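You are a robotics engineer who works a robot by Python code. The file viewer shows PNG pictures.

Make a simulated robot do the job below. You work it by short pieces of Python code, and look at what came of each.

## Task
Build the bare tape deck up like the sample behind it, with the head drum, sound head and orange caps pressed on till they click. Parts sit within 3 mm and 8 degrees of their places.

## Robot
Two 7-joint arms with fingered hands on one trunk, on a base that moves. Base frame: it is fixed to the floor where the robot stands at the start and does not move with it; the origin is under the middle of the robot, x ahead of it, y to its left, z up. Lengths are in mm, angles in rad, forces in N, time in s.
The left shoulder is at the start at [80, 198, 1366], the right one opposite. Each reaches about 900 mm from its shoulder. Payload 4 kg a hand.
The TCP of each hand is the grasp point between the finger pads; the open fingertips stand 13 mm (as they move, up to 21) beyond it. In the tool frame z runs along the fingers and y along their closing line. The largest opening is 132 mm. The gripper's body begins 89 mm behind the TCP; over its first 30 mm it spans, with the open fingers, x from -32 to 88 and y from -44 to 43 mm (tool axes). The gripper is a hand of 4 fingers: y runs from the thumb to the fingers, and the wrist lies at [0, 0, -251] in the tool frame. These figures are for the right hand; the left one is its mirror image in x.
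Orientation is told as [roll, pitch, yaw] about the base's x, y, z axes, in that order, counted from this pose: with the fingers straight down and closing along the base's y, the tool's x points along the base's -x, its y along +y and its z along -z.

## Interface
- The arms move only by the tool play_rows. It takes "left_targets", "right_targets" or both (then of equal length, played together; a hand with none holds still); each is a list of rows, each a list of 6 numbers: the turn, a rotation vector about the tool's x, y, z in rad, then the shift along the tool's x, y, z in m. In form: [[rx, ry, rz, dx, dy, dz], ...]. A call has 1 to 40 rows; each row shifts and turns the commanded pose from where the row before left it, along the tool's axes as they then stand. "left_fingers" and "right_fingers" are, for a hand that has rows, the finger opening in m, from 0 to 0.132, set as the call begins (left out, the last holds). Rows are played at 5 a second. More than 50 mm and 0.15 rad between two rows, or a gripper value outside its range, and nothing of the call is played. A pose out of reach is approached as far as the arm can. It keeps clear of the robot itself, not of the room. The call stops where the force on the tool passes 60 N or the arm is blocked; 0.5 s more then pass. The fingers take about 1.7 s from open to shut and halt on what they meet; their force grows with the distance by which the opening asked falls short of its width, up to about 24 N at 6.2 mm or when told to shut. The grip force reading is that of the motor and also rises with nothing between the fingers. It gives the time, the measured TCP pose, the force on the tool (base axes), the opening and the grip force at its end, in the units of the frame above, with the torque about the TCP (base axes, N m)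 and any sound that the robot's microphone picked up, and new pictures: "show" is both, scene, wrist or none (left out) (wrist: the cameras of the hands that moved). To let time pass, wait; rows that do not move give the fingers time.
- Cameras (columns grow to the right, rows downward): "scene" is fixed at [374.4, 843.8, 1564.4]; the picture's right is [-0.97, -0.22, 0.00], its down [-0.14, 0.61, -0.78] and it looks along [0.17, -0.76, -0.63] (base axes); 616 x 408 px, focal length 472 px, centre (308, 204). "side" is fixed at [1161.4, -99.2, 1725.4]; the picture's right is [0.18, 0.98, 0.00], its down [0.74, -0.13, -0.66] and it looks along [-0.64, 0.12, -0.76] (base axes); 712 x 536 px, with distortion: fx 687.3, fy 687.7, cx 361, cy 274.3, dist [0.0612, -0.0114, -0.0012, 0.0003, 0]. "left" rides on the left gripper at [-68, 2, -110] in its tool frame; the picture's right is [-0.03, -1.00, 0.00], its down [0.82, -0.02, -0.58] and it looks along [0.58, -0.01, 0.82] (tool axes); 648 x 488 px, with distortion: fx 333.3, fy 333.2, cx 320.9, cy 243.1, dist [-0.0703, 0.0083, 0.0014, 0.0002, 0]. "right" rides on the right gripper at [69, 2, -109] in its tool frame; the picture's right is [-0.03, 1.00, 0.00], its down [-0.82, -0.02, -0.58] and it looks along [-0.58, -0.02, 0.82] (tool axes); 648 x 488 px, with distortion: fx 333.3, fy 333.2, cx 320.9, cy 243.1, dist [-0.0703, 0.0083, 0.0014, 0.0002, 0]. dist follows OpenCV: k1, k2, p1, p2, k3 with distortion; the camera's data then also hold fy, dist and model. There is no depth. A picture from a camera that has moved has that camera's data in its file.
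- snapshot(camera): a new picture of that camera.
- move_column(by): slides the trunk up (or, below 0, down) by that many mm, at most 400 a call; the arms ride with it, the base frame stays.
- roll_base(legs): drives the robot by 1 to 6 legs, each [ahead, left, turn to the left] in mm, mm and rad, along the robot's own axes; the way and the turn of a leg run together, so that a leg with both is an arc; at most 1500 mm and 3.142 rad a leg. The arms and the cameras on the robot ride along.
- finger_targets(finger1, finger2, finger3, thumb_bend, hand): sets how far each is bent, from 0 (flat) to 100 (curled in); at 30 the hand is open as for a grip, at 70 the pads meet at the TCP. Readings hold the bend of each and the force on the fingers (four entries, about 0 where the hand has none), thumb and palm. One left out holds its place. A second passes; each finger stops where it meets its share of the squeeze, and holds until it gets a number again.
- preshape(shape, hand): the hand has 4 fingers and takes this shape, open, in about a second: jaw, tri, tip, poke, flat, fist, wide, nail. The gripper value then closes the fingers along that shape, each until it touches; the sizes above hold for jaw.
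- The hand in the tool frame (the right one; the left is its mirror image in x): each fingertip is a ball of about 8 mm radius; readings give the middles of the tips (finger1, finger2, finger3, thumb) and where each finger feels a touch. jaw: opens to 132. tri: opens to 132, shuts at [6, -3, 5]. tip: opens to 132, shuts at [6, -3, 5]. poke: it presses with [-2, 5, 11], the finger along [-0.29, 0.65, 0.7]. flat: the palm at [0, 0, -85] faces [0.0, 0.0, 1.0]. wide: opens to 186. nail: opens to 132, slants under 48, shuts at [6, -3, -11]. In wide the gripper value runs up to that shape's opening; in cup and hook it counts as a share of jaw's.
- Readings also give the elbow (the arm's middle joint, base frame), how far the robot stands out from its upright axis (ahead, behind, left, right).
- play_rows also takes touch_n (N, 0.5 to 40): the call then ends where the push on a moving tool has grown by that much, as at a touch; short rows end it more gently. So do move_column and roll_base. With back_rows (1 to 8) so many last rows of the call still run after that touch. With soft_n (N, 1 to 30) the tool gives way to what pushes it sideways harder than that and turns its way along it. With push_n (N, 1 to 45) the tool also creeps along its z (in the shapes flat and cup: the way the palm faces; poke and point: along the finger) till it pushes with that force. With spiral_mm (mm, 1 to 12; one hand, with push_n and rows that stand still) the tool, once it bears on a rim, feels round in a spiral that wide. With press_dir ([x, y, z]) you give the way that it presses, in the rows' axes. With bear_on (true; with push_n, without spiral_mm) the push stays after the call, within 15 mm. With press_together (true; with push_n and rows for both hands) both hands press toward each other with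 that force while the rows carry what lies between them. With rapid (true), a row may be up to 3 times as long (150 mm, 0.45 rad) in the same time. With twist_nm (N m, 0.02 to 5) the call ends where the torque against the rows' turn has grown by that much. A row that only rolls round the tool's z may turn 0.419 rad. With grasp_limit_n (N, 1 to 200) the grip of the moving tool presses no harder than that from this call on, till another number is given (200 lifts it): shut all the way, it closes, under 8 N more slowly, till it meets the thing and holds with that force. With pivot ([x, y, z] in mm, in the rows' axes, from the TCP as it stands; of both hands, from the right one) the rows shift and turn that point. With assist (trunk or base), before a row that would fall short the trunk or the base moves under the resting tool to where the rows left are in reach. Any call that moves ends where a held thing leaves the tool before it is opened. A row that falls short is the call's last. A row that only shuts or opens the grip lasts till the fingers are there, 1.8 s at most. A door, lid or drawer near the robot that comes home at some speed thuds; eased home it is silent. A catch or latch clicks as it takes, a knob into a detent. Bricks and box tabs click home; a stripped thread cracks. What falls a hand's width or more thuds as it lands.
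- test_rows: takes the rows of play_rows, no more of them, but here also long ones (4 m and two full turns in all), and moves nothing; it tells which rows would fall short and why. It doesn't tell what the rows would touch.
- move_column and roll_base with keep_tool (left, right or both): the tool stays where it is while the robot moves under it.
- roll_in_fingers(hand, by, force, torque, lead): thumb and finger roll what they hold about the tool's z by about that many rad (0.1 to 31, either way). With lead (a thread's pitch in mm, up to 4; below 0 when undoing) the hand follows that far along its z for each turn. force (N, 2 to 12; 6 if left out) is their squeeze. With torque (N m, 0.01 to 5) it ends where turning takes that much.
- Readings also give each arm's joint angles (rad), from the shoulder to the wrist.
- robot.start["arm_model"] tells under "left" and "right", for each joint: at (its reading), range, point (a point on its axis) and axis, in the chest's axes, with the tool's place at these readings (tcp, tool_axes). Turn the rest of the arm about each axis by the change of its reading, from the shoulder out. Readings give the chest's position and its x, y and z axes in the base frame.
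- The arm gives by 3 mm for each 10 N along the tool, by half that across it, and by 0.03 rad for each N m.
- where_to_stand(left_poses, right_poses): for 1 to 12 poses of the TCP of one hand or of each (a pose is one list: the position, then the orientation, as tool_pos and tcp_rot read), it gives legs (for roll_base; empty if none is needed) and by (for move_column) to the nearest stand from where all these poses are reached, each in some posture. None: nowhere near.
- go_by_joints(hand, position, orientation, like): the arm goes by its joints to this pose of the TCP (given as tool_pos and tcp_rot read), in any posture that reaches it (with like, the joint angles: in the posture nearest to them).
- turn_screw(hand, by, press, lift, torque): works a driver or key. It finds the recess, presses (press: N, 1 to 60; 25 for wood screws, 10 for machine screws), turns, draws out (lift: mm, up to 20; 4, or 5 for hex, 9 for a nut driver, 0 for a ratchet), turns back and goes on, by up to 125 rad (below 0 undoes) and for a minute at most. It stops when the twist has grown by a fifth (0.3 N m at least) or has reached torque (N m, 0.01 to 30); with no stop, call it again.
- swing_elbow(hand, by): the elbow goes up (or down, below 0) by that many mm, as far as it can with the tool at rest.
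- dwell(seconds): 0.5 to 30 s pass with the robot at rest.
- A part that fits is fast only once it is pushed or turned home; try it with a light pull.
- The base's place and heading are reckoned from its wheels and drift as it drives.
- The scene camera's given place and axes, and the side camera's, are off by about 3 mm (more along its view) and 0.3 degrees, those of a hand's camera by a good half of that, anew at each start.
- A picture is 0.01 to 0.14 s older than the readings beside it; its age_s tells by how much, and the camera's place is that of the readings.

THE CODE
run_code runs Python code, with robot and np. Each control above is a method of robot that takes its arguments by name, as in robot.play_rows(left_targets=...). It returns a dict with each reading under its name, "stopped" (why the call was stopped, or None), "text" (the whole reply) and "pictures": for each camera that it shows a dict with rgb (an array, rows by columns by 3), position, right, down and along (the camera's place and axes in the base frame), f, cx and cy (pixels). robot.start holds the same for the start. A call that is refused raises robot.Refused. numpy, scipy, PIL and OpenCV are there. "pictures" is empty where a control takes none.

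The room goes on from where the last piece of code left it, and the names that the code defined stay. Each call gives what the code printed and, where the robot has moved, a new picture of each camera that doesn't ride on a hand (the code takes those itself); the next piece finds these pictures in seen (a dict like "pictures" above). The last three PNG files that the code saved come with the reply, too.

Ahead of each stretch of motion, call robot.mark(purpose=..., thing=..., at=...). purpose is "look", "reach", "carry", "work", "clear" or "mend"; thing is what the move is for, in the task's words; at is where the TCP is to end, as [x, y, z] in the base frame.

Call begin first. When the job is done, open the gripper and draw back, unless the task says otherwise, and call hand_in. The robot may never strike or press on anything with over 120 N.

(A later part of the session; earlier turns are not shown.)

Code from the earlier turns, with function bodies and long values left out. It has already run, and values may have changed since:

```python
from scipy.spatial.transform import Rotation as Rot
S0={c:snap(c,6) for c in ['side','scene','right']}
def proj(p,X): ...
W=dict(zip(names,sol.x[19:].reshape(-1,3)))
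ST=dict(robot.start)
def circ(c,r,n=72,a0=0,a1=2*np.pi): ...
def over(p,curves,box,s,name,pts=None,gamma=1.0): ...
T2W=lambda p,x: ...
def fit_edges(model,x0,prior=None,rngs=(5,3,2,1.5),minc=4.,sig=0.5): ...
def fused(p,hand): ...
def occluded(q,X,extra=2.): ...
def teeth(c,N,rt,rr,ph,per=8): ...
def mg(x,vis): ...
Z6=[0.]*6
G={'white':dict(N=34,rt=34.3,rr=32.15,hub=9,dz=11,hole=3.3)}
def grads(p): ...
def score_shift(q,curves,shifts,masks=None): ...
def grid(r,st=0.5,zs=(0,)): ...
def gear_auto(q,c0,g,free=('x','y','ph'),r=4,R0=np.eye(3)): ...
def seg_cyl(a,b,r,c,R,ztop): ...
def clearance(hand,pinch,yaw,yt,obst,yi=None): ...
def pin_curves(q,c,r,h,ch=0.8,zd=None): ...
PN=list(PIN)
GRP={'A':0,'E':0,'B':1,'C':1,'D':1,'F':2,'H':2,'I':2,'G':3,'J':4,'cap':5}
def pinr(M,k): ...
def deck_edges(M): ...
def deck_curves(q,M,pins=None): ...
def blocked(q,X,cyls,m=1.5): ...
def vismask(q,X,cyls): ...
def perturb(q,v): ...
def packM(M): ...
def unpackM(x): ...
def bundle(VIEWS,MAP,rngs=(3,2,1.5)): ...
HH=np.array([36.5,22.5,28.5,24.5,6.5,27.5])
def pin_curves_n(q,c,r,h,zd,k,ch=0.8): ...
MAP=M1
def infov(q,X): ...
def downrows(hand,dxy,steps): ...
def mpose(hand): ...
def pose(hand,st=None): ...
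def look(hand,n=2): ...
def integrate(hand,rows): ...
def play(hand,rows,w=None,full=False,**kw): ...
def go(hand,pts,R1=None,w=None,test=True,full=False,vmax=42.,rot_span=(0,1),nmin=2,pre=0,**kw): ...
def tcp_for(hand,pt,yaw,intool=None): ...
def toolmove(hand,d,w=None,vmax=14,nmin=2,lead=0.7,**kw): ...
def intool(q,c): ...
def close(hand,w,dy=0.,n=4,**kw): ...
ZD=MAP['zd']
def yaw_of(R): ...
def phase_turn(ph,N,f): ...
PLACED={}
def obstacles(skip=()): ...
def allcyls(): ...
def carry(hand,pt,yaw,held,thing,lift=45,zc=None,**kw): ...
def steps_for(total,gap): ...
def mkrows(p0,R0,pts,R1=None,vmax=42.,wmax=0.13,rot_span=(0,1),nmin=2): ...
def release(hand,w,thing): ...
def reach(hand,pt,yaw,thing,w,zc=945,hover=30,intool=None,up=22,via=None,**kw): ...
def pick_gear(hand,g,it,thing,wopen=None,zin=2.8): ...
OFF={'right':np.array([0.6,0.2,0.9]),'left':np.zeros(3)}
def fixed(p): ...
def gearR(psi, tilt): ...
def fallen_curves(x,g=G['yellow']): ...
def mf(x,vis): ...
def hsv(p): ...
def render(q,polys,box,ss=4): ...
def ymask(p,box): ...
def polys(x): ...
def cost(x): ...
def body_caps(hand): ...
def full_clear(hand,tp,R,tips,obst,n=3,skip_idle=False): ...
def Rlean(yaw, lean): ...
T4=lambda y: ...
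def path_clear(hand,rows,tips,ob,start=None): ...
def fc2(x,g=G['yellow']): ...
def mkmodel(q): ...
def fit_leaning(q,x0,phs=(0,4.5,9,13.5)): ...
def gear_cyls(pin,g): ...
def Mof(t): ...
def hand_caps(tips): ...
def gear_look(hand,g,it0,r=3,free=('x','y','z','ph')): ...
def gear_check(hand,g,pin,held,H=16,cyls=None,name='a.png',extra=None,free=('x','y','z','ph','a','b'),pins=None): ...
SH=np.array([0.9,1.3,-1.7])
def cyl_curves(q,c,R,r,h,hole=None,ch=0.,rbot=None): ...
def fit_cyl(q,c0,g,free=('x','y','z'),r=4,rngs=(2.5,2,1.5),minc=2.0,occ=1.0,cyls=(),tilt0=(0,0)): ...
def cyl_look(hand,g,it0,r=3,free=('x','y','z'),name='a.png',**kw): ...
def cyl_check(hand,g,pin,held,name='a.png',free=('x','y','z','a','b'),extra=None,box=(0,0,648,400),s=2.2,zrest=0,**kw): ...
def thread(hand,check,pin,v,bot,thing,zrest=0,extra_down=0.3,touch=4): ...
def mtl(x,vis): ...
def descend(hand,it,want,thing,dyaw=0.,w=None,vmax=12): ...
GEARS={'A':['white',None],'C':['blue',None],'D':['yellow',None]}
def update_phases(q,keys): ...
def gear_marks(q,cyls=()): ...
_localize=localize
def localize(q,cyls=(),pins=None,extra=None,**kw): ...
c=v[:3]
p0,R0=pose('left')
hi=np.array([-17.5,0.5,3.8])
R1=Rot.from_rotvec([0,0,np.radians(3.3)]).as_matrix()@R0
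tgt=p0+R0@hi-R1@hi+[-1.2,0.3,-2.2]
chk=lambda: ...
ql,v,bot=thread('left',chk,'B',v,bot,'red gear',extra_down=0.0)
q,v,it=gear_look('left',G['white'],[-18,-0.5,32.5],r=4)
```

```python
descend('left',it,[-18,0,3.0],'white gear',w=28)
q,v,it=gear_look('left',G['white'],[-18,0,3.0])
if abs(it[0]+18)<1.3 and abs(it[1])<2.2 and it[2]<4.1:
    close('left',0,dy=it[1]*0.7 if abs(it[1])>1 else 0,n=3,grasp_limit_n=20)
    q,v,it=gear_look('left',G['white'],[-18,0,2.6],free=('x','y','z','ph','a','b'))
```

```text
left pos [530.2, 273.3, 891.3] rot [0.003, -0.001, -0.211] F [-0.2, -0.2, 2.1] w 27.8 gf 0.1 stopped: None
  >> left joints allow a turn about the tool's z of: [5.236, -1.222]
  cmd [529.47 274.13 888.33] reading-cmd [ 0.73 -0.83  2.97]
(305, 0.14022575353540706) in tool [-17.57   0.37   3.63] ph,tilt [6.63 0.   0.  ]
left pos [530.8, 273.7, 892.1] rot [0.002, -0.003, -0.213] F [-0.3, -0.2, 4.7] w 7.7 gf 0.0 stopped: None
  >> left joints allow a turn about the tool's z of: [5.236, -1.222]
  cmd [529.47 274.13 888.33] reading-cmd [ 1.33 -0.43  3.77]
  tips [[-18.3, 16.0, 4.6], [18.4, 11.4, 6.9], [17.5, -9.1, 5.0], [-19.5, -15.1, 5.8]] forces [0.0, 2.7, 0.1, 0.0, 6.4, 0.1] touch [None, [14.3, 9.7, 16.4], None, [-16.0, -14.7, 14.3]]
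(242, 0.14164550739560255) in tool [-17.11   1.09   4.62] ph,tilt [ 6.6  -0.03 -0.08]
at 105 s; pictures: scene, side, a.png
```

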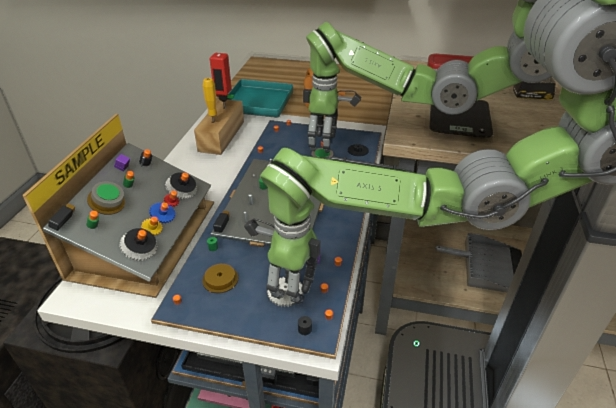

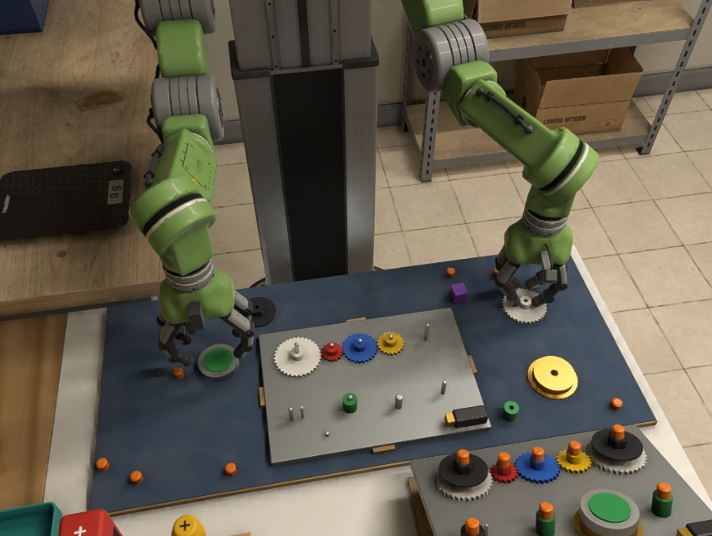

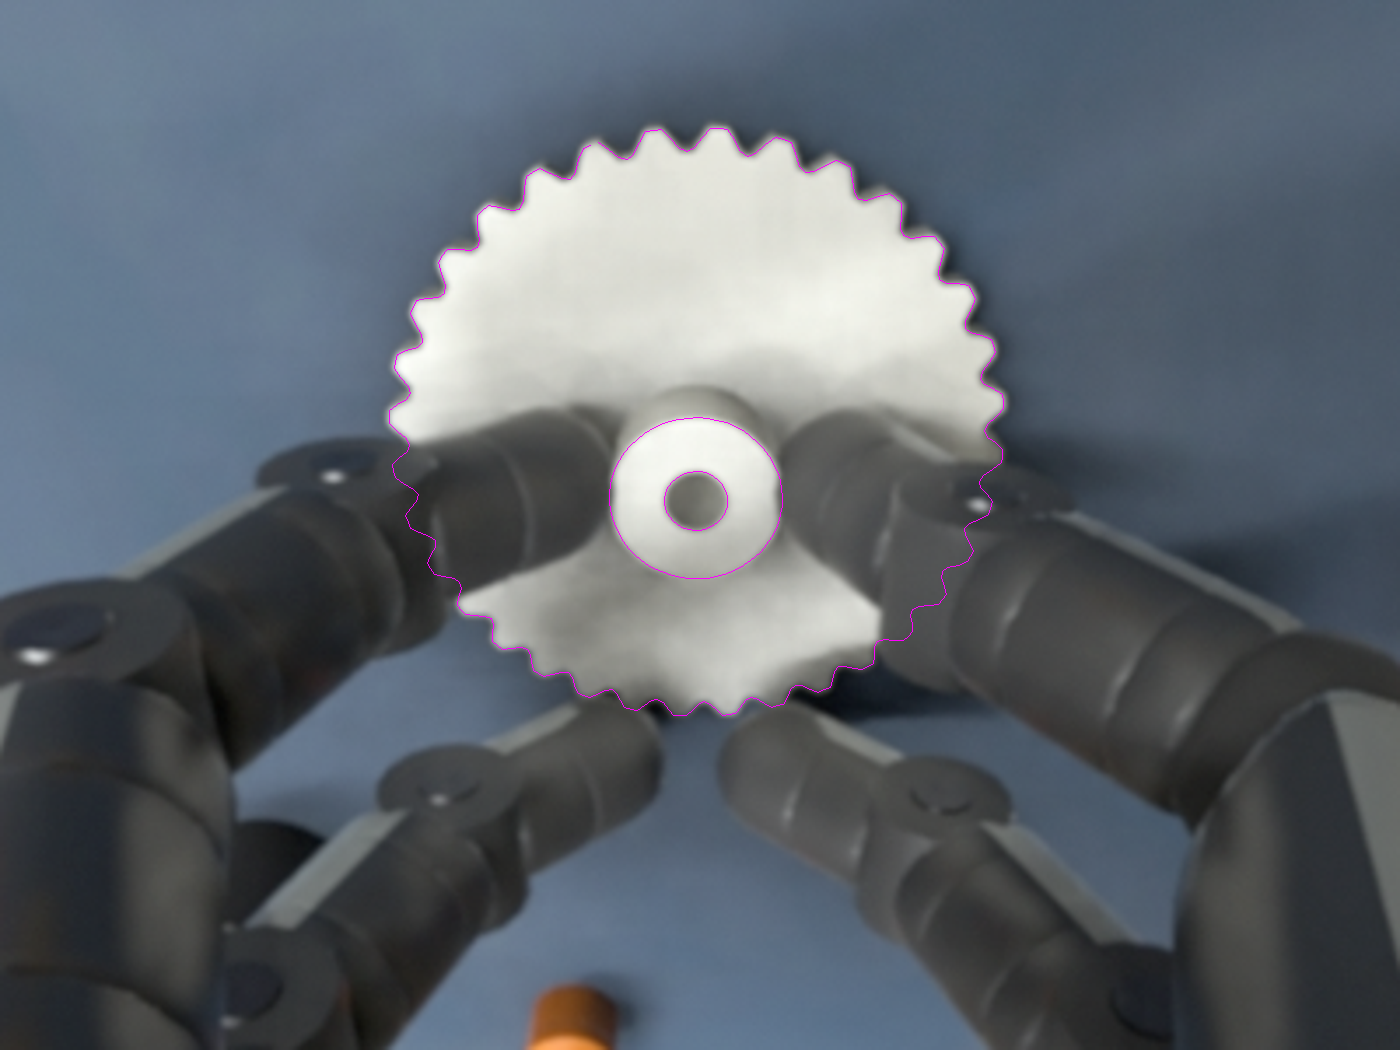

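```python
play('left',[[0,0,0,0,0.0003,-0.0012],Z6,Z6,Z6],w=0,full=True)
q,v,it=gear_look('left',G['white'],[-17.5,0.5,3.6],free=('x','y','z','ph','a','b'))
```

```text
time_s: 106.0
left_tool_pos: [530.8, 273.5, 890.1]
left_tcp_rot: [0.001, 0.002, -0.211]
left_contact_force: [-0.3, -0.4, 0.3]
left_mean force: [-0.23, 0.11, 0.17]
left_ft_torque: [-0.04, 0.0, 0.0]
left_width: 6.8
left_grasp_force: 19.9
left_shape: tip
left_bend: [67.0, 71.0, 73.0, 67.0]
left_finger forces: [17.7, 0.0, 0.0, 0.1, 18.4, 0.0]
left_fingertips: [[-17.5, 13.7, 3.7], [17.3, 7.0, 5.6], [18.0, -3.1, 3.1], [-17.4, -12.0, 4.8]]
left_touch: [[-18.3, 9.9, 3.9], -, -, [-19.4, -7.3, 4.6]]
left_joint angles: [0.208, -0.527, 1.314, 0.958, 0.757, -2.171, 1.913]
left_elbow: [228.3, 206.1, 1125.1]
left joints allow a turn about the tool's z of: [5.236, -1.222]
trunk travel left (down, up): [-777.0, 63.0]
robot x, y, heading: [86.7, -0.0, -0.006]
stands out: [542.0, 275.0, 333.0, 278.0]
chest position: [92.8, 0.4, 1363.4]
chest axes: [[1.0, -0.0005, -0.0018], [0.0005, 1.0, -0.0001], [0.0018, 0.0001, 1.0]]
  cmd [529.53 274.42 889.53] reading-cmd [ 1.27 -0.92  0.57]
(214, 0.14190784576453763) in tool [-17.83   1.38   3.43] ph,tilt [ 0.67  0.06 -0.34]
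at 106 s; pictures: scene, side, a.png
```

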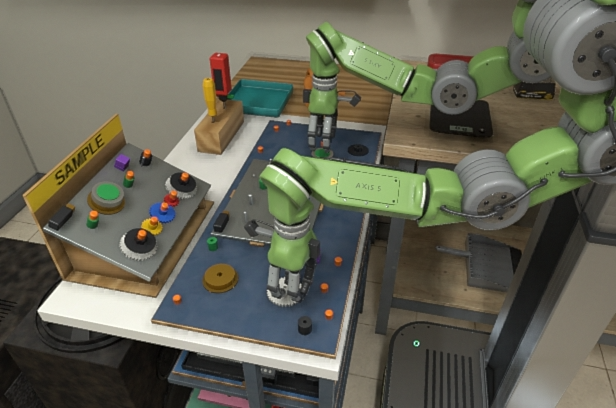

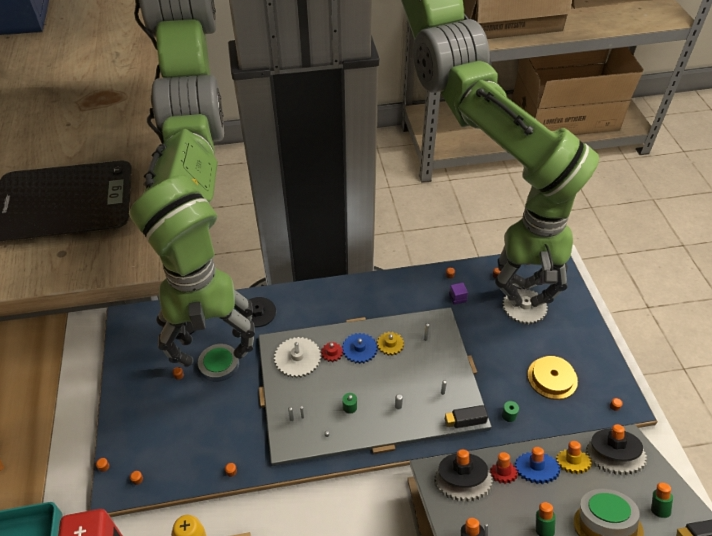

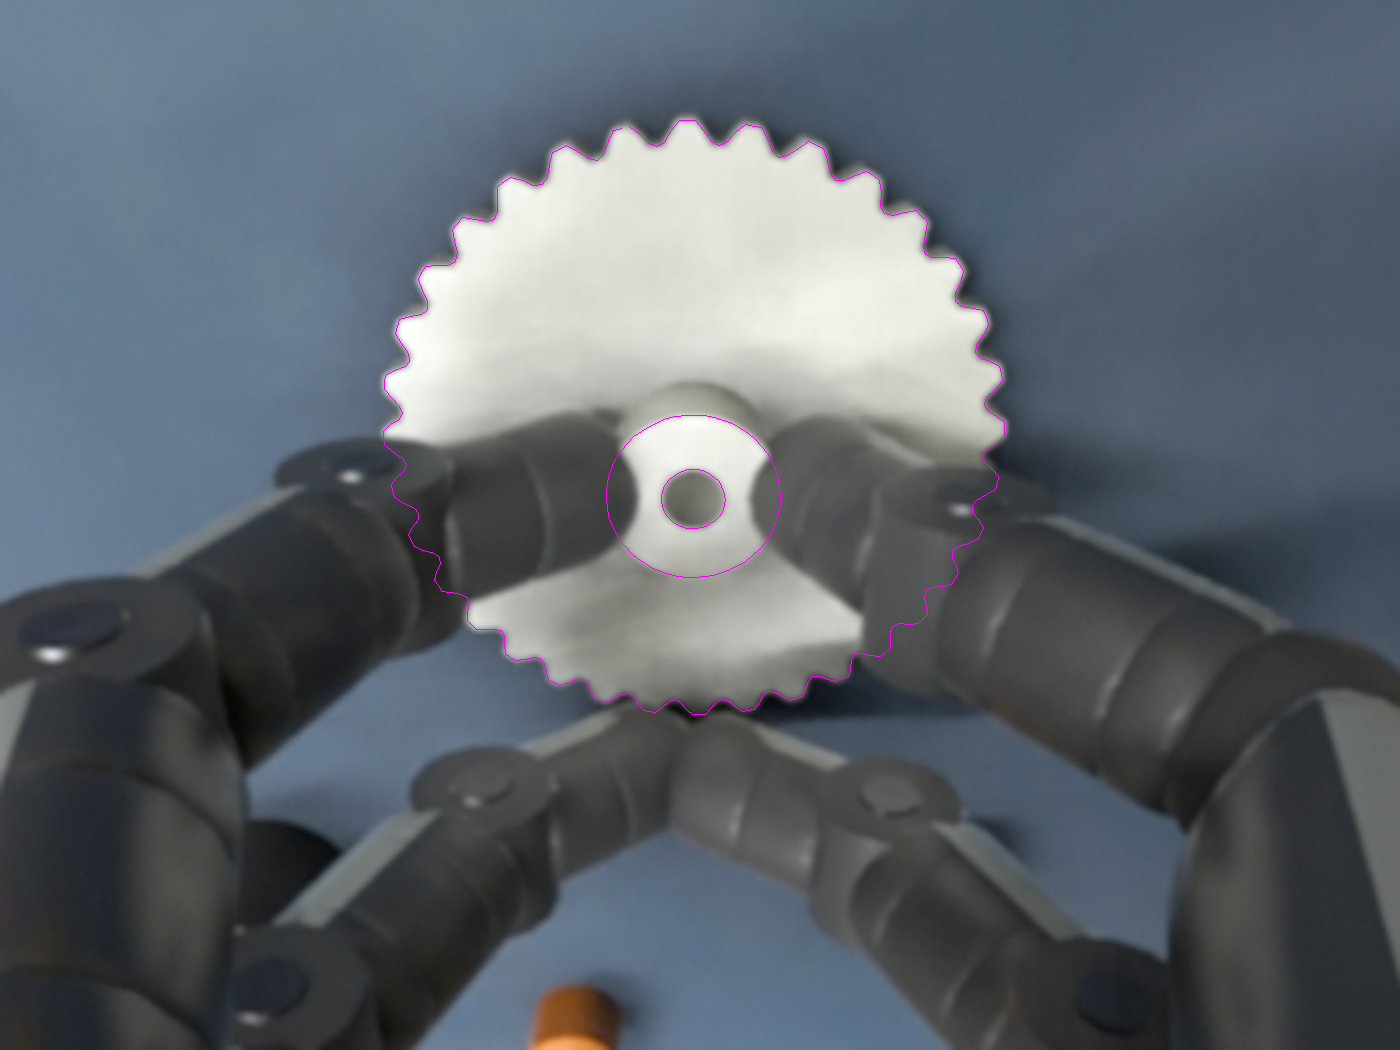

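```python
held=it.copy(); y0=yaw_of(pose('left')[1]); yaw=y0+phase_turn(v[3],34,0.5-0.19); print(np.degrees(yaw),clearance('left',[*MAP['xy']['E'],ZD+14.5],yaw,23,obstacles(['E'])))
OFF['left']=np.array([0.9,0.0,1.4])
carry('left',np.r_[MAP['xy']['E'],ZD+37.2+6+16]-OFF['left'],yaw,held,'white gear',zc=950,vmax=34)
print(ST['left_finger forces'],ST['left_fingertips'])
chk=lambda:gear_check('left',G['white'],'E',held)
ql,v,bot=chk()
```

```text
-10.655184344141807 [(np.float64(6.3), 'gD0'), (np.float64(7.7), 'D')]
left pos [570.6, 100.8, 943.5] rot [0.0, -0.004, -0.183] F [0.9, -0.5, -0.5] w 6.8 gf 19.4 stopped: None
  >> left joints allow a turn about the tool's z of: [5.934, -0.524]
  cmd [569.85 103.72 941.76] reading-cmd [ 0.75 -2.92  1.74]
[18.8, 0.0, 0.0, 0.0, 19.0, 0.0] [[-17.5, 13.7, 3.7], [17.3, 7.0, 5.6], [18.0, -3.1, 3.1], [-18.8, -11.9, 5.3]]
loc [0.1  1.43 0.05] [  1.22 -18.53  -0.76] (349, 0.3814625964848659)
part [587.68 100.13 939.95] ph,tilt deg [ 4.23 -0.17 -2.43] (216, 0.19549295810574543) in tool [-17.87   1.41   3.83] tool-cmd [-0.07 -1.69  1.64] f 0.10063384367902906
pin - bore(bottom) [0.16 1.69] (top) [0.84 1.64] gap to pin top 6.233951713962526 to deck 43.43395171396253
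at 108 s; pictures: scene, side, a.png
```

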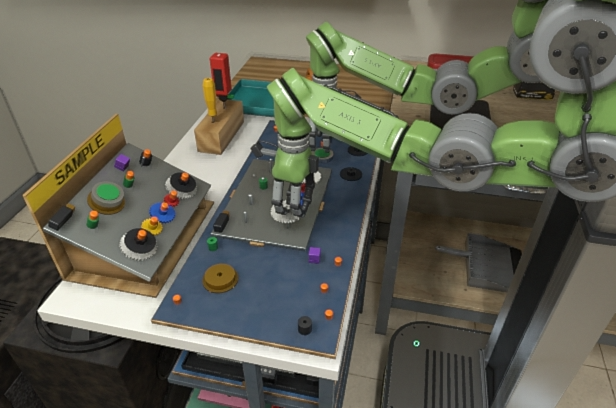

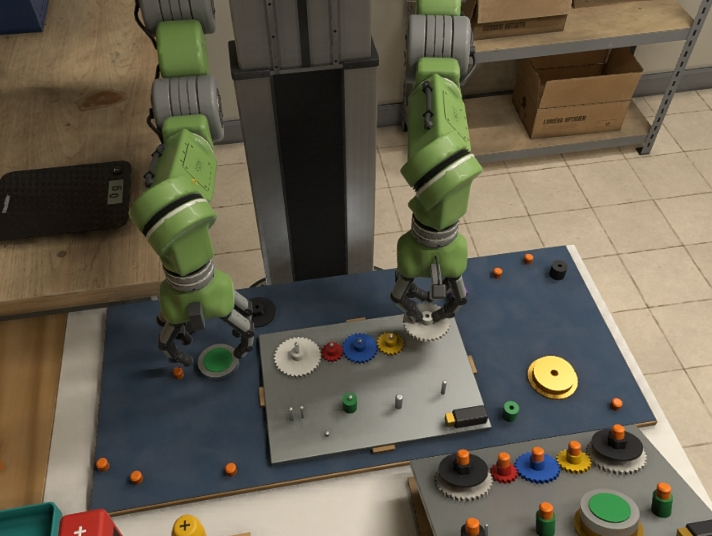

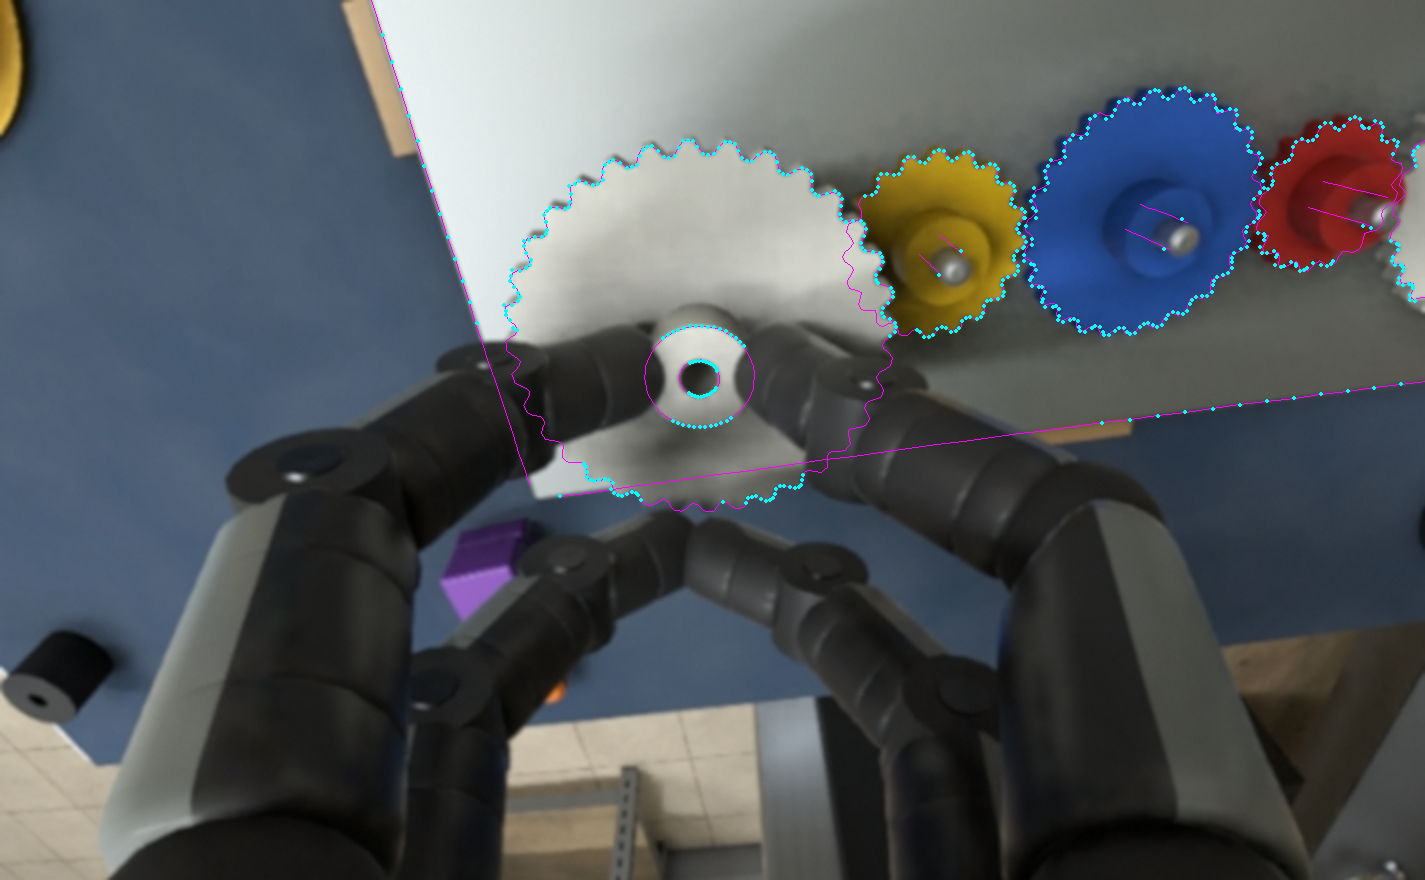

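```python
def localize(q,cyls=(),pins=None,extra=None,edges=True,rngs=(3.5,2.5,1.5),coarse=3,sp=1.2,sr=0.0012):
    M=MAP; cs=[]; own=[]
    for k in (PN if pins is None else pins):
        c_=pin_curves_n(q,M['xy'][k],pinr(M,k),0,M['zd'],k); cs+=c_
    if edges: cs+=deck_edges(M)
    ms=[vismask(q,X,cyls)&infov(q,X) for X in cs]; own=[None]*len(cs)
    gk=[k for k in GEARS if GEARS[k][1] is not None]
    for k,(X,m) in zip(gk,gear_marks(q,cyls)): cs.append(X); ms.append(m&infov(q,X)); own.append(k)
    if extra:
        for k,X,m in extra(q): cs.append(X); ms.append(m&infov(q,X)); own.append(k)
    H_,W_=q['rgb'].shape[:2]
    for i,X in enumerate(cs):
        U=proj(q,X); ms[i]=ms[i]&(U[:,0]>3)&(U[:,0]<W_-3)&(U[:,1]>3)&(U[:,1]<H_-3)
    keep=[i for i,m in enumerate(ms) if m.sum()>=(2 if own[i] is None else 8)]; cs=[cs[i] for i in keep]; ms=[ms[i] for i in keep]; own=[own[i] for i in keep]
    ks=sorted({k for k in own if k}); x0=np.zeros(6+3*len(ks))
    if coarse:
        sh=grid(coarse,0.5,zs=(-1.5,0,1.5)); sc=score_shift(q,cs,sh,ms); x0[:3]=-sh[sc.argmax()]
    ii=np.cumsum([0]+[len(c) for c in cs])
    def moved(x):
        out=[]
        for X,k in zip(cs,own):
            if k:
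                a=x[6+3*ks.index(k):9+3*ks.index(k)]; c=np.r_[MAP['xy'][k[0]],0]; D=X-c; ca,sa=np.cos(a[2]),np.sin(a[2])
                X=np.c_[ca*D[:,0]-sa*D[:,1]+a[0],sa*D[:,0]+ca*D[:,1]+a[1],D[:,2]]+c
            out.append(X)
        return out
    def model(x,vis):
        r=perturb(q,x[:6]); U=proj(r,np.vstack(moved(x))); return [(r,U[a:b],m) for a,b,m in zip(ii[:-1],ii[1:],ms)]
    def prior(x):
        r=np.r_[x[:3]/sp,x[3:6]/sr,(x[6:].reshape(-1,3)/[0.15,0.15,0.05]).ravel()]
        return np.repeat(r/4,16)   # split up so that the robust loss leaves it quadratic
    x,pts,st=fit_edges(model,x0,prior=prior,rngs=rngs,sig=0.8)
    r=perturb(q,x[:6]); r['cs']=moved(x); r['pts']=np.vstack([a[1] for a in pts]); r['cyl']=[c for c in cyls if c[3]>ZD+5.5]
    print('loc',x[:3],x[3:6]*1000,st,{k:np.round(x[6+3*i:9+3*i]*[1,1,57.3],2).tolist() for i,k in enumerate(ks)})
    for i,k in enumerate(ks):
        if k in GEARS and sum(m.sum() for m,o in zip(ms,own) if o==k)>40: GEARS[k][1]+=x[8+3*i]
    return r
ql,v,bot=chk()
print({k:round(((np.pi/2-ph)*G[n]['N']/2/np.pi)%1,2) for k,(n,ph) in GEARS.items()})
```

```text
loc [1.04 1.23 0.09] [ 2.24 -0.61  0.87] (362, 0.2078252966074345) {'A': [-0.08, 0.03, -0.18], 'B': [0.27, 0.52, -0.75], 'C': [0.02, -0.11, 1.64], 'D': [0.06, 0.03, 0.1]}
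part [588.56  99.97 939.68] ph,tilt deg [ 4.33 -0.11 -1.43] (216, 0.20952453350370406) in tool [-17.87   1.41   3.83] tool-cmd [ 0.87 -1.88  1.68] f 0.09155517228690968
pin - bore(bottom) [-0.43  1.84] (top) [-0.03  1.81] gap to pin top 5.951666797281561 to deck 43.151666797281564
{'A': np.float64(0.31), 'C': np.float64(0.26), 'D': np.float64(0.18), 'B': np.float64(0.28)}
at 108 s; pictures: a.png
```

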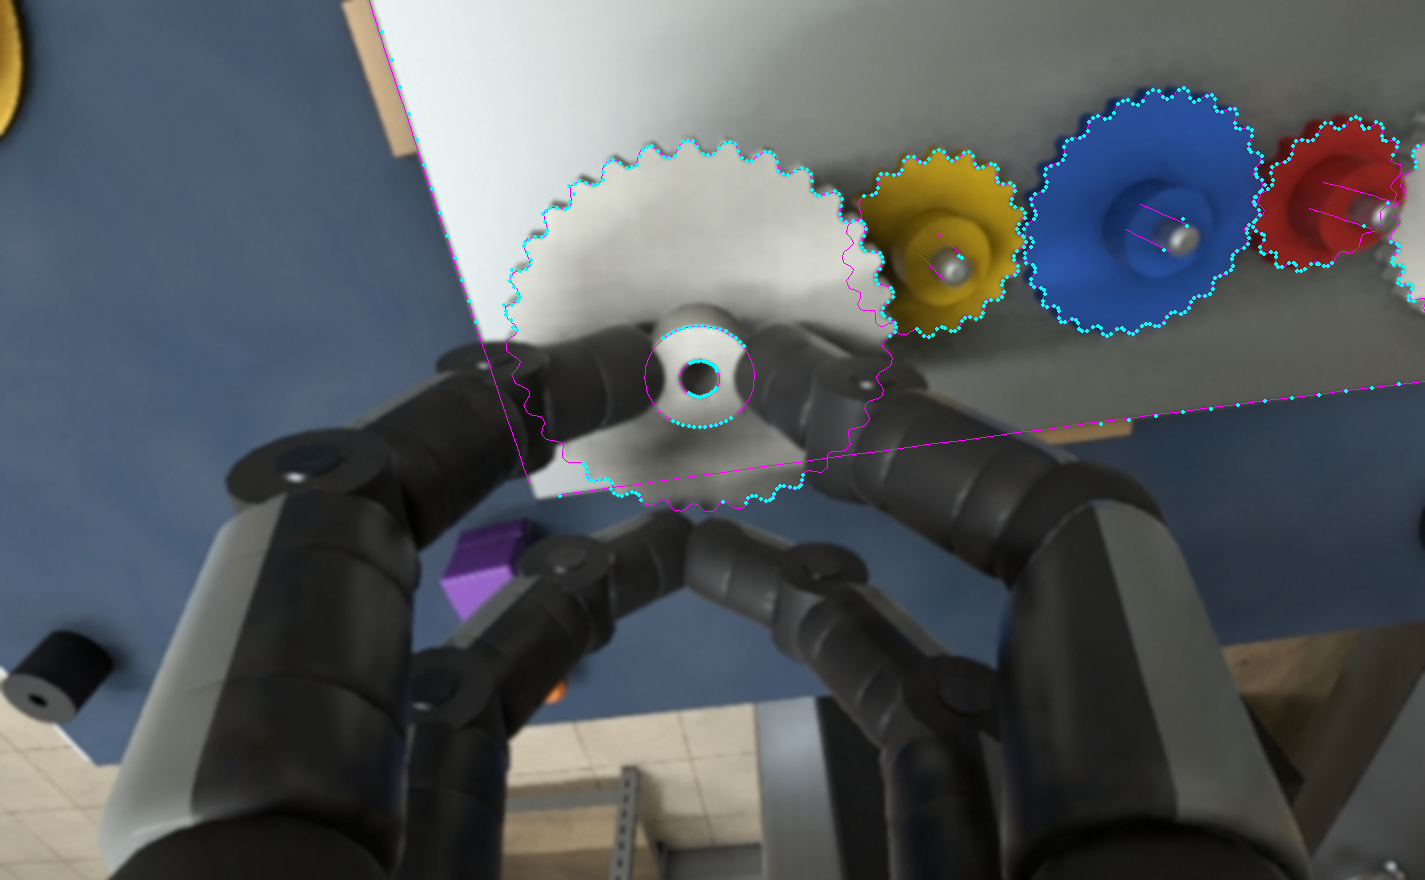

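```python
def thread(hand,check,pin,v,bot,thing,zrest=0,extra_down=0.3,touch=4,dyaw=0.,hi=None,force_step=False,tol=1.0):
    err=lambda v,bot:(MAP['xy'][pin]-(0.7*bot[:2]+0.3*v[:2]),bot[2]-ZD-HH[GRP[pin]])
    e,gap=err(v,bot)
    robot.mark(purpose='carry',thing=thing,at=list(pose(hand)[0]+[e[0],e[1],-(bot[2]-ZD-zrest)]))
    if np.linalg.norm(e)>tol or dyaw or force_step:
        p0,R0=pose(hand); R1=Rot.from_rotvec([0,0,dyaw]).as_matrix()@R0; hi=np.zeros(3) if hi is None else np.array(hi)
        go(hand,[p0+R0@hi-R1@hi+[e[0]*0.6,e[1]*0.6,-max(gap-3.0,0.5)]],R1,nmin=2,test=False)
        ql,v,bot=check(); e,gap=err(v,bot)
        if np.linalg.norm(e)>1.4: print('still off'); return ql,v,bot
    r=play(hand,downrows(hand,e*0.7,steps_for(bot[2]-ZD-zrest+extra_down,gap)),touch_n=touch)
    print(ST[hand+'_finger forces'])
    return check()
ql,v,bot=thread('left',chk,'E',v,bot,'white gear',extra_down=-0.2,dyaw=np.radians(-2.4),hi=held)
```

```text
left pos [569.9, 104.5, 940.4] rot [-0.002, 0.001, -0.225] F [-0.3, -0.2, -0.4] w 6.8 gf 19.6 stopped: None
  >> left joints allow a turn about the tool's z of: [5.76, -0.698]
  cmd [569.76 105.56 938.81] reading-cmd [ 0.14 -1.06  1.59]
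loc [0.77 0.18 0.44] [ 2.3  -0.99  1.01] (341, 0.2183823009685687) {'B': [0.21, 0.61, -0.06], 'C': [-0.0, -0.05, -0.07], 'D': [0.09, 0.07, -0.09]}
part [588.23 101.31 937.09] ph,tilt deg [ 1.87  0.08 -1.22] (213, 0.20859480193971272) in tool [-17.85   1.34   3.85] tool-cmd [ 0.78 -1.58  2.13] f 0.32355169361496827
pin - bore(bottom) [-0.05  0.44] (top) [0.29 0.46] gap to pin top 3.3557670615901287 to deck 40.55576706159013
left pos [569.4, 105.4, 900.9] rot [-0.002, 0.001, -0.227] F [0.4, 0.9, 1.7] w 6.8 gf 20.5 stopped: None
  >> left joints allow a turn about the tool's z of: [5.585, -0.698]
  cmd [569.79 105.87 898.45] reading-cmd [-0.39 -0.47  2.45]
[18.6, 0.0, 0.1, 0.0, 19.9, 0.0]
loc [1.14 0.41 0.78] [ 4.76 -0.77  1.07] (251, 0.22955948879836835) {'C': [0.04, 0.09, 0.13], 'D': [0.06, 0.14, 0.1]}
part [588.16 102.22 897.58] ph,tilt deg [ 1.96  0.35 -0.27] (204, 0.13413092093770196) in tool [-17.97   1.23   3.89] tool-cmd [ 0.58 -0.87  3.03] f 0.31520095949617044
pin - bore(bottom) [ 0.29 -0.54] (top) [ 0.36 -0.44] gap to pin top -36.153405691230844 to deck 1.0465943087691585
at 112 s; pictures: scene, side, a.png
```

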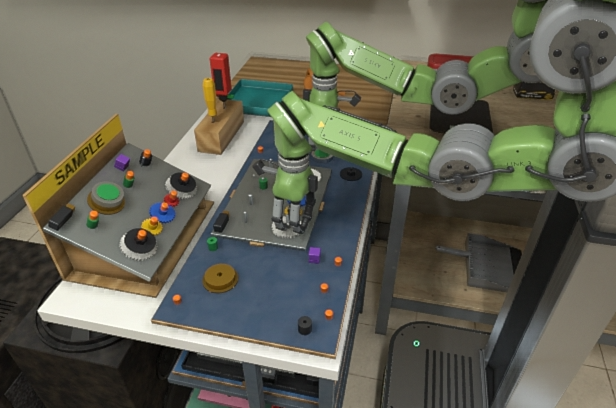

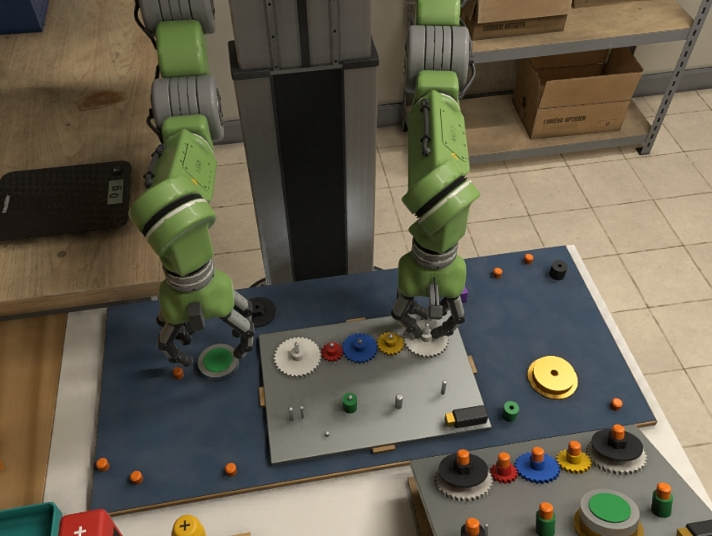

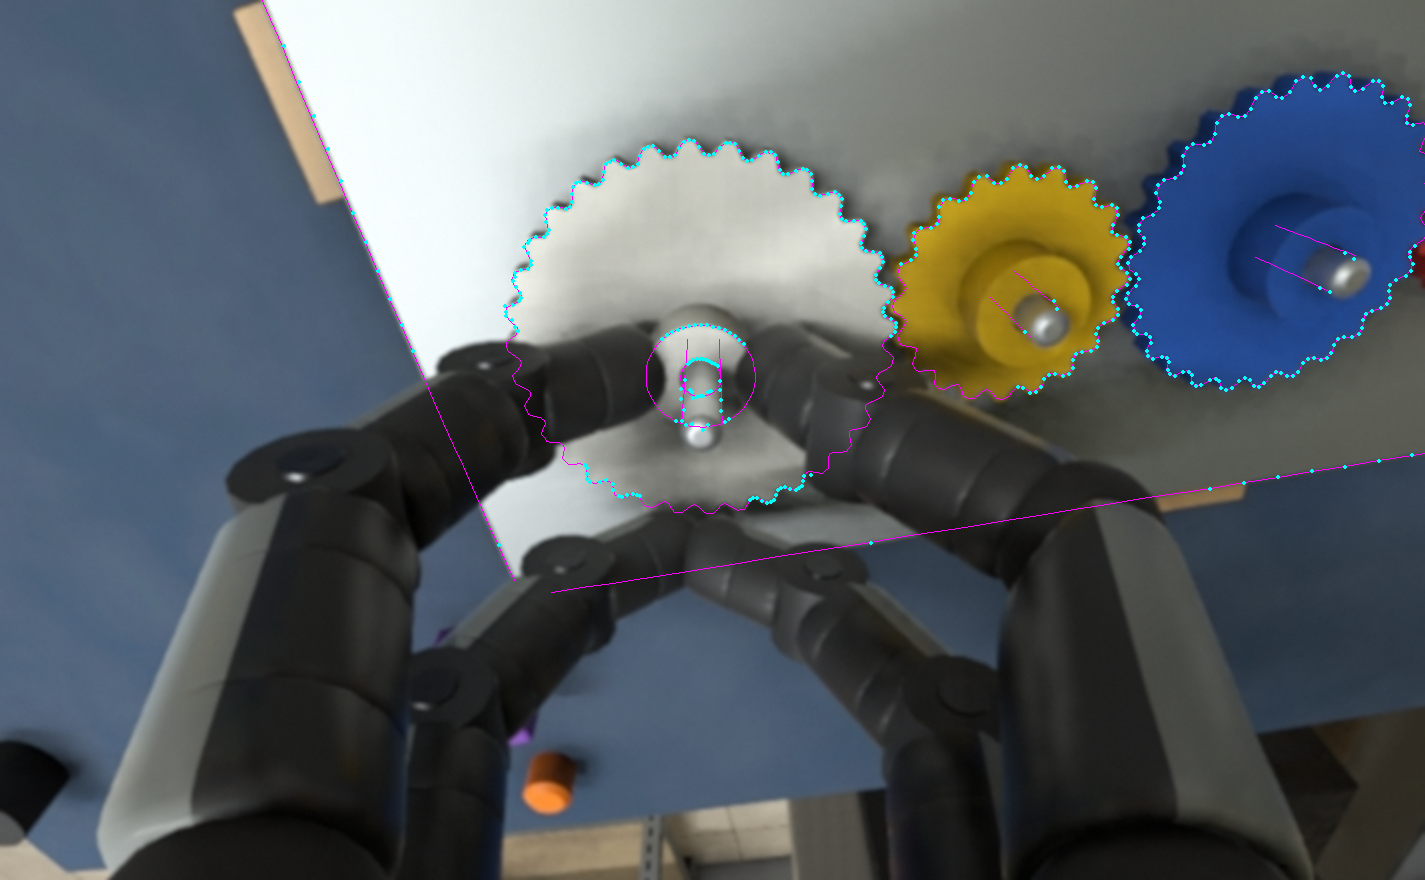

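```python
GEARS['E']=['white',v[3]]; PLACED['gE']=gear_cyls('E',G['white'])
release('left',27,'white gear')
OFF['left']=np.array([0.7,-0.3,1.8])
reach('left',W['brass']+SH-OFF['left'],0.,'brass drum base',58,zc=945,hover=32,intool=[0,0,2],vmax=36,up=28)
qa=fused(look('left',3),'left')
def stack_curves(q,c,R,cyls,hole=None):
    """cyls: (r,ztop,zbot) from the top down, z from the top; returns (curve,mask)"""
    cam=(q['position']-c)@R; D=np.hypot(cam[0],cam[1]); a=np.arctan2(cam[1],cam[0]); out=[]
    def hid(X,upto):
        b=np.zeros(len(X),bool)
        for r,z0,z1 in cyls[:upto]:
            for z in np.linspace(z0,z1,6):
                t=(z-cam[2])/(X[:,2]-cam[2]); Y=cam[:2]+(X[:,:2]-cam[:2])*t[:,None]; b|=np.linalg.norm(Y,axis=1)<r+0.8
        return b
    if hole: X=circ([0,0,0],hole,36); out.append((X,np.ones(36,bool)))
    for i,(r,z0,z1) in enumerate(cyls):
        X=circ([0,0,z0],r,80); out.append((X,~hid(X,i)))
        if z0-z1>2.5 and D>r:
            b=np.arccos(r/D); X=circ([0,0,z1],r,30,a-b+0.25,a+b-0.25); out.append((X,np.ones(30,bool)))
    return [(X@R.T+c,m) for X,m in out]
def fit_stack(q,c0,make,p0=(),free=('x','y','z'),r=4,rngs=(2.5,2,1.5),minc=2.0,occ=1.0):
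    keys=['x','y','z','a','b']; v0=np.array([*c0,0,0,*p0],float); idx=[keys.index(k) for k in free if k in keys]+(list(range(5,len(v0))) if 'p' in free else [])
    cur=lambda v:stack_curves(q,v[:3],Rot.from_rotvec([v[3],v[4],0]).as_matrix(),*make(v[5:]))
    if r:
        C=cur(v0); sh=grid(r); v0[:3]+=sh[score_shift(q,[X for X,m in C],sh,[m&~occluded(q,X,0) for X,m in C]).argmax()]
    def m_(x,vis):
        v=v0.copy(); v[idx]=x
        return [(q,proj(q,X),(m&~occluded(q,X,occ)) if vis else None) for X,m in cur(v)]
    x,pts,st=fit_edges(m_,v0[idx],rngs=rngs,minc=minc)
    v=v0.copy(); v[idx]=x
    return v,[X for X,m in cur(v)],np.vstack([a[1] for a in pts]),st
mkb=lambda p:([(p[0],0,-p[2]),(p[1],-p[2],-p[2]-3)],p[3])
v,cs,pts,st=fit_stack(qa,W['brass']+SH+[0,0,0.5],mkb,(27,33,12,5.3),free=('x','y','p'),rngs=(4,2.5,1.5)); print(v,st,intool(qa,v))
over(qa,cs,(170,40,480,300),4.2,'a.png',pts=pts,gamma=0.8)
qs=fixed(S0['side']); over(qs,[X for X,m in stack_curves(qs,v[:3],np.eye(3),*mkb(v[5:]))],(520,348,590,408),14,'b.png')
```

```text
left pos [569.4, 105.7, 901.2] rot [0.001, -0.003, -0.226] F [0.2, 0.7, 3.5] w 32.5 gf 0.0 stopped: None
  >> left joints allow a turn about the tool's z of: [5.585, -0.698]
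  cmd [569.79 105.87 898.45] reading-cmd [-0.39 -0.17  2.75]
left pos [681.1, 265.9, 920.6] rot [-0.002, 0.0, 0.0] F [0.0, -0.5, -0.8] w 58.3 gf 0.1 stopped: None
  >> left joints allow a turn about the tool's z of: [5.411, -0.873]
  cmd [679.6  267.4  918.36] reading-cmd [ 1.5  -1.5   2.24]
[681.23 267.03 886.66   0.     0.    28.84  34.7   11.28   5.2 ] (227, 0.14019516337223883) [-0.73  1.12 33.34]
at 116 s; pictures: scene, side, a.png, b.png
```

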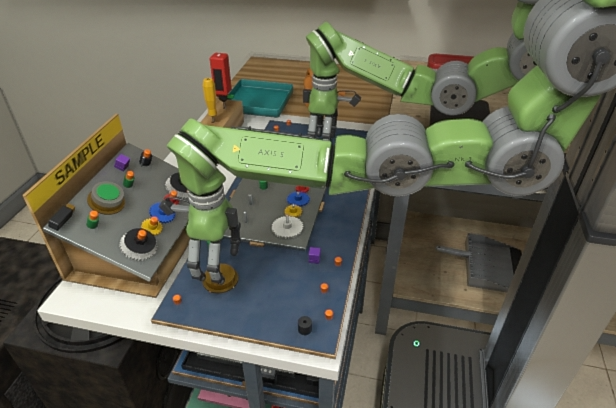

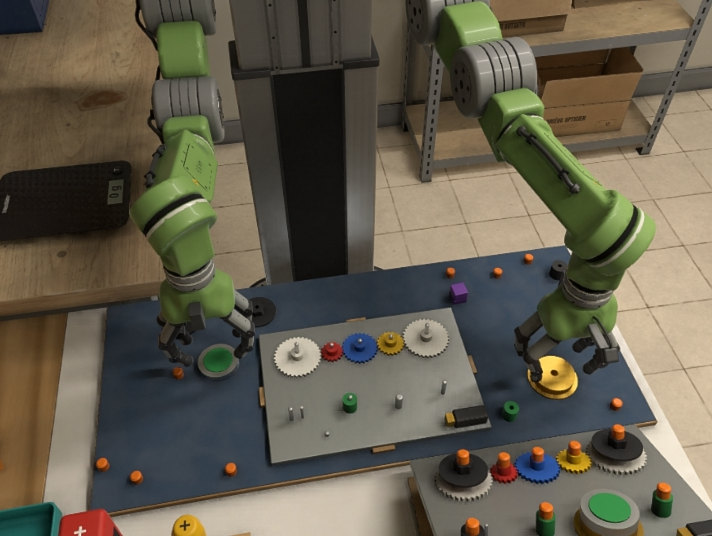

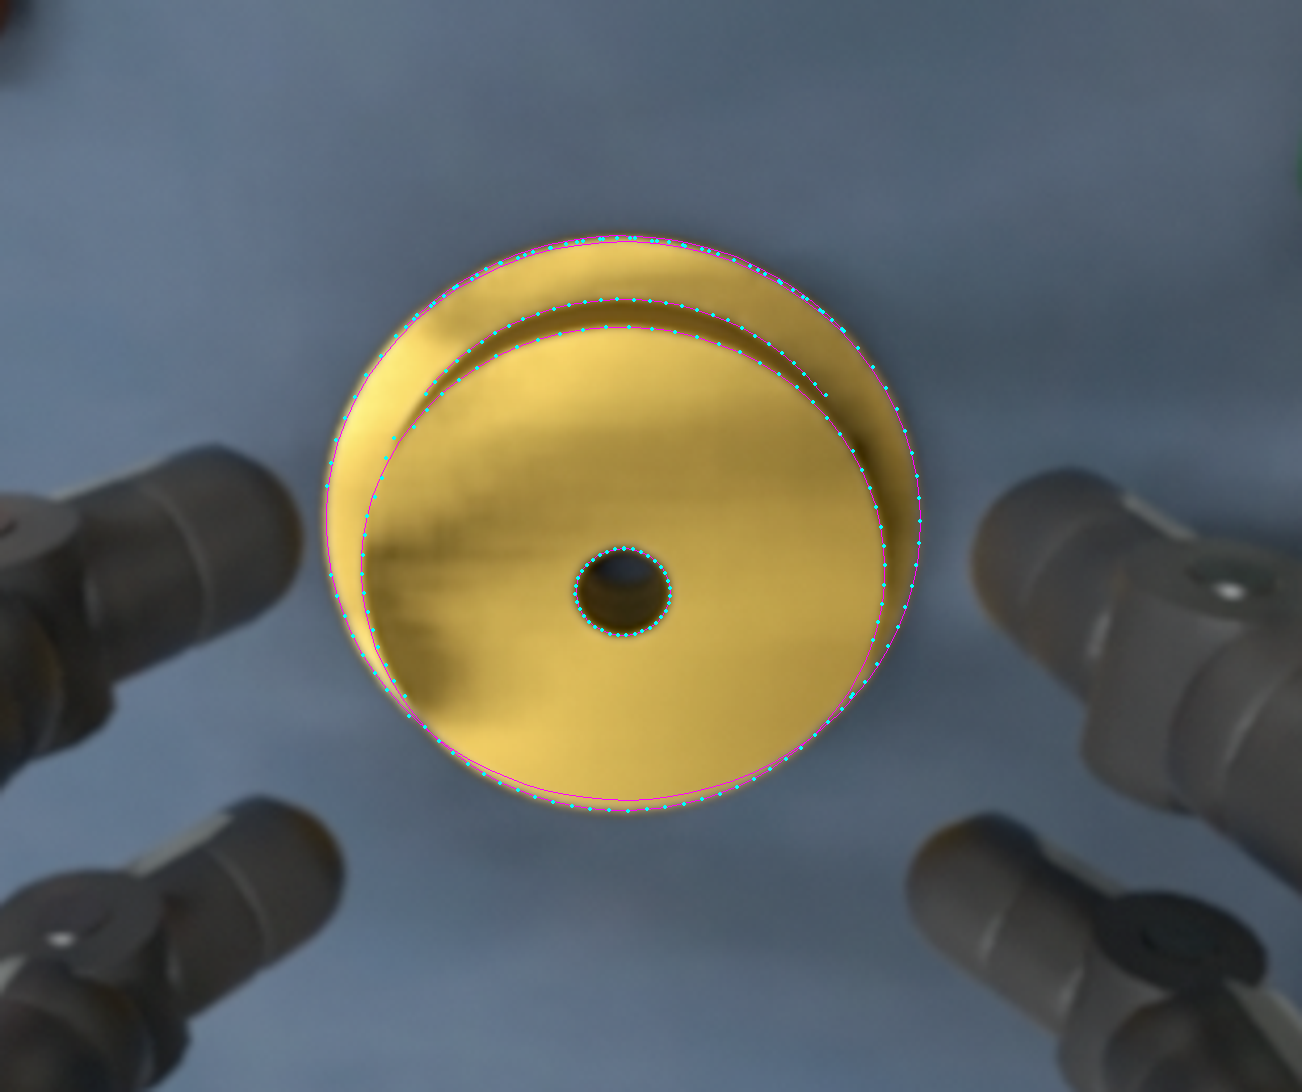

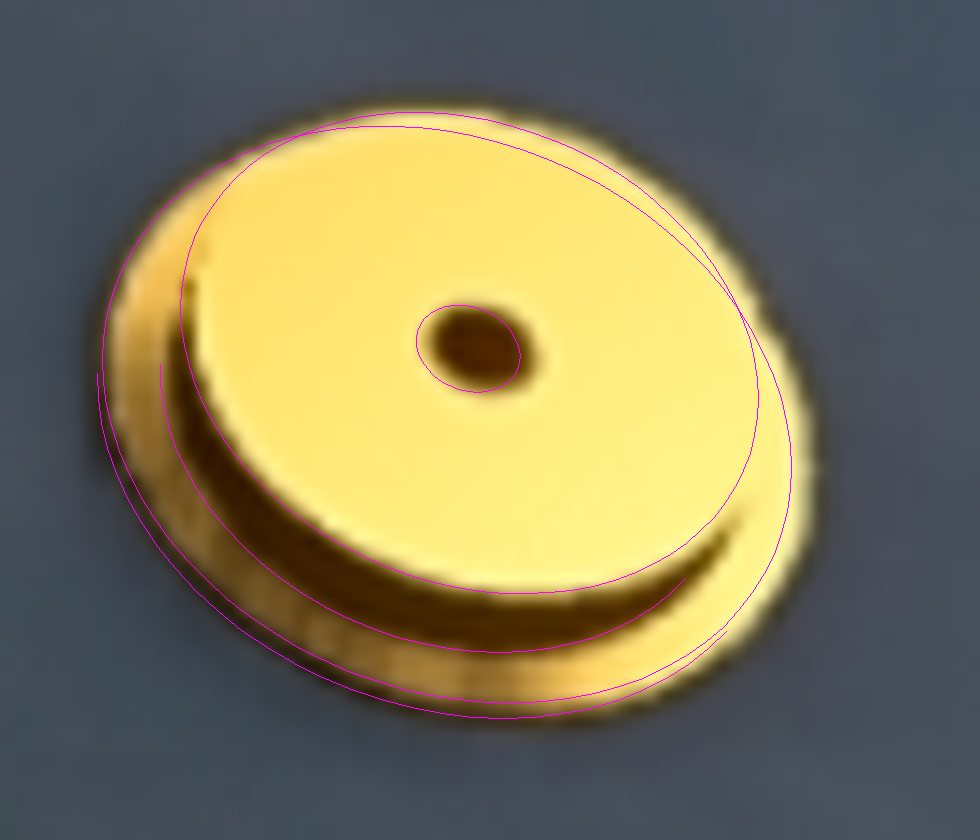

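```python
BR=(29,34.9,11.3,5.25)
def stack_look(hand,make,pp,it0,free=('x','y','z'),r=3,box=(150,60,500,340),s=3.6):
    q=fused(look(hand),hand); v,cs,pts,st=fit_stack(q,T2W(q,it0),lambda p:make(pp),free=free,r=r)
    it=intool(q,v); print(st,'in tool',it,'tilt',v[3:5]*57.3); over(q,cs,box,s,'a.png',gamma=0.8,pts=pts); return q,v,it
v,cs,pts,st=fit_stack(qa,v[:3],lambda p:mkb(BR),r=0); it=intool(qa,v); print(it)
descend('left',it,[0,0,3.0],'brass drum base')
q,v,it=stack_look('left',mkb,BR,[0,0,3.3])
if abs(it[0])<1.8 and abs(it[1])<2.2 and 2.6<it[2]<4.0:
    close('left',0,n=4,grasp_limit_n=200)
    q,v,it=stack_look('left',mkb,BR,[0,0,3],free=('x','y','z','a','b'))
```

```text
[-0.36  1.12 34.14]
left pos [679.6, 267.5, 888.9] rot [0.0, 0.0, 0.0] F [-0.5, 0.3, 0.2] w 58.3 gf 0.1 stopped: None
  >> left joints allow a turn about the tool's z of: [5.236, -1.047]
  cmd [679.96 268.52 887.21] reading-cmd [-0.36 -1.02  1.69]
(212, 0.18010635432092) in tool [-0.18 -0.36  3.33] tilt [0. 0.]
left pos [679.2, 266.3, 887.5] rot [0.0, -0.002, 0.0] F [0.6, 0.3, -0.2] w 42.9 gf 23.8 stopped: None
  >> left joints allow a turn about the tool's z of: [5.236, -1.047]
  cmd [679.96 268.52 887.21] reading-cmd [-0.76 -2.22  0.29]
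  tips [[-17.5, 28.2, 3.6], [16.9, 26.9, 3.9], [18.0, -28.3, 4.2], [-19.5, -28.5, 3.9]] forces [23.7, 21.4, 23.6, 0.0, 21.1, 0.0] touch [[-17.3, 23.9, 4.5], [14.6, 23.0, 5.1], [16.8, -24.8, 5.2], [-16.1, -25.4, 3.9]]
(178, 0.19597187362890667) in tool [-0.22 -0.18  2.52] tilt [-0.23  0.01]
at 119 s; pictures: scene, side, a.png
```

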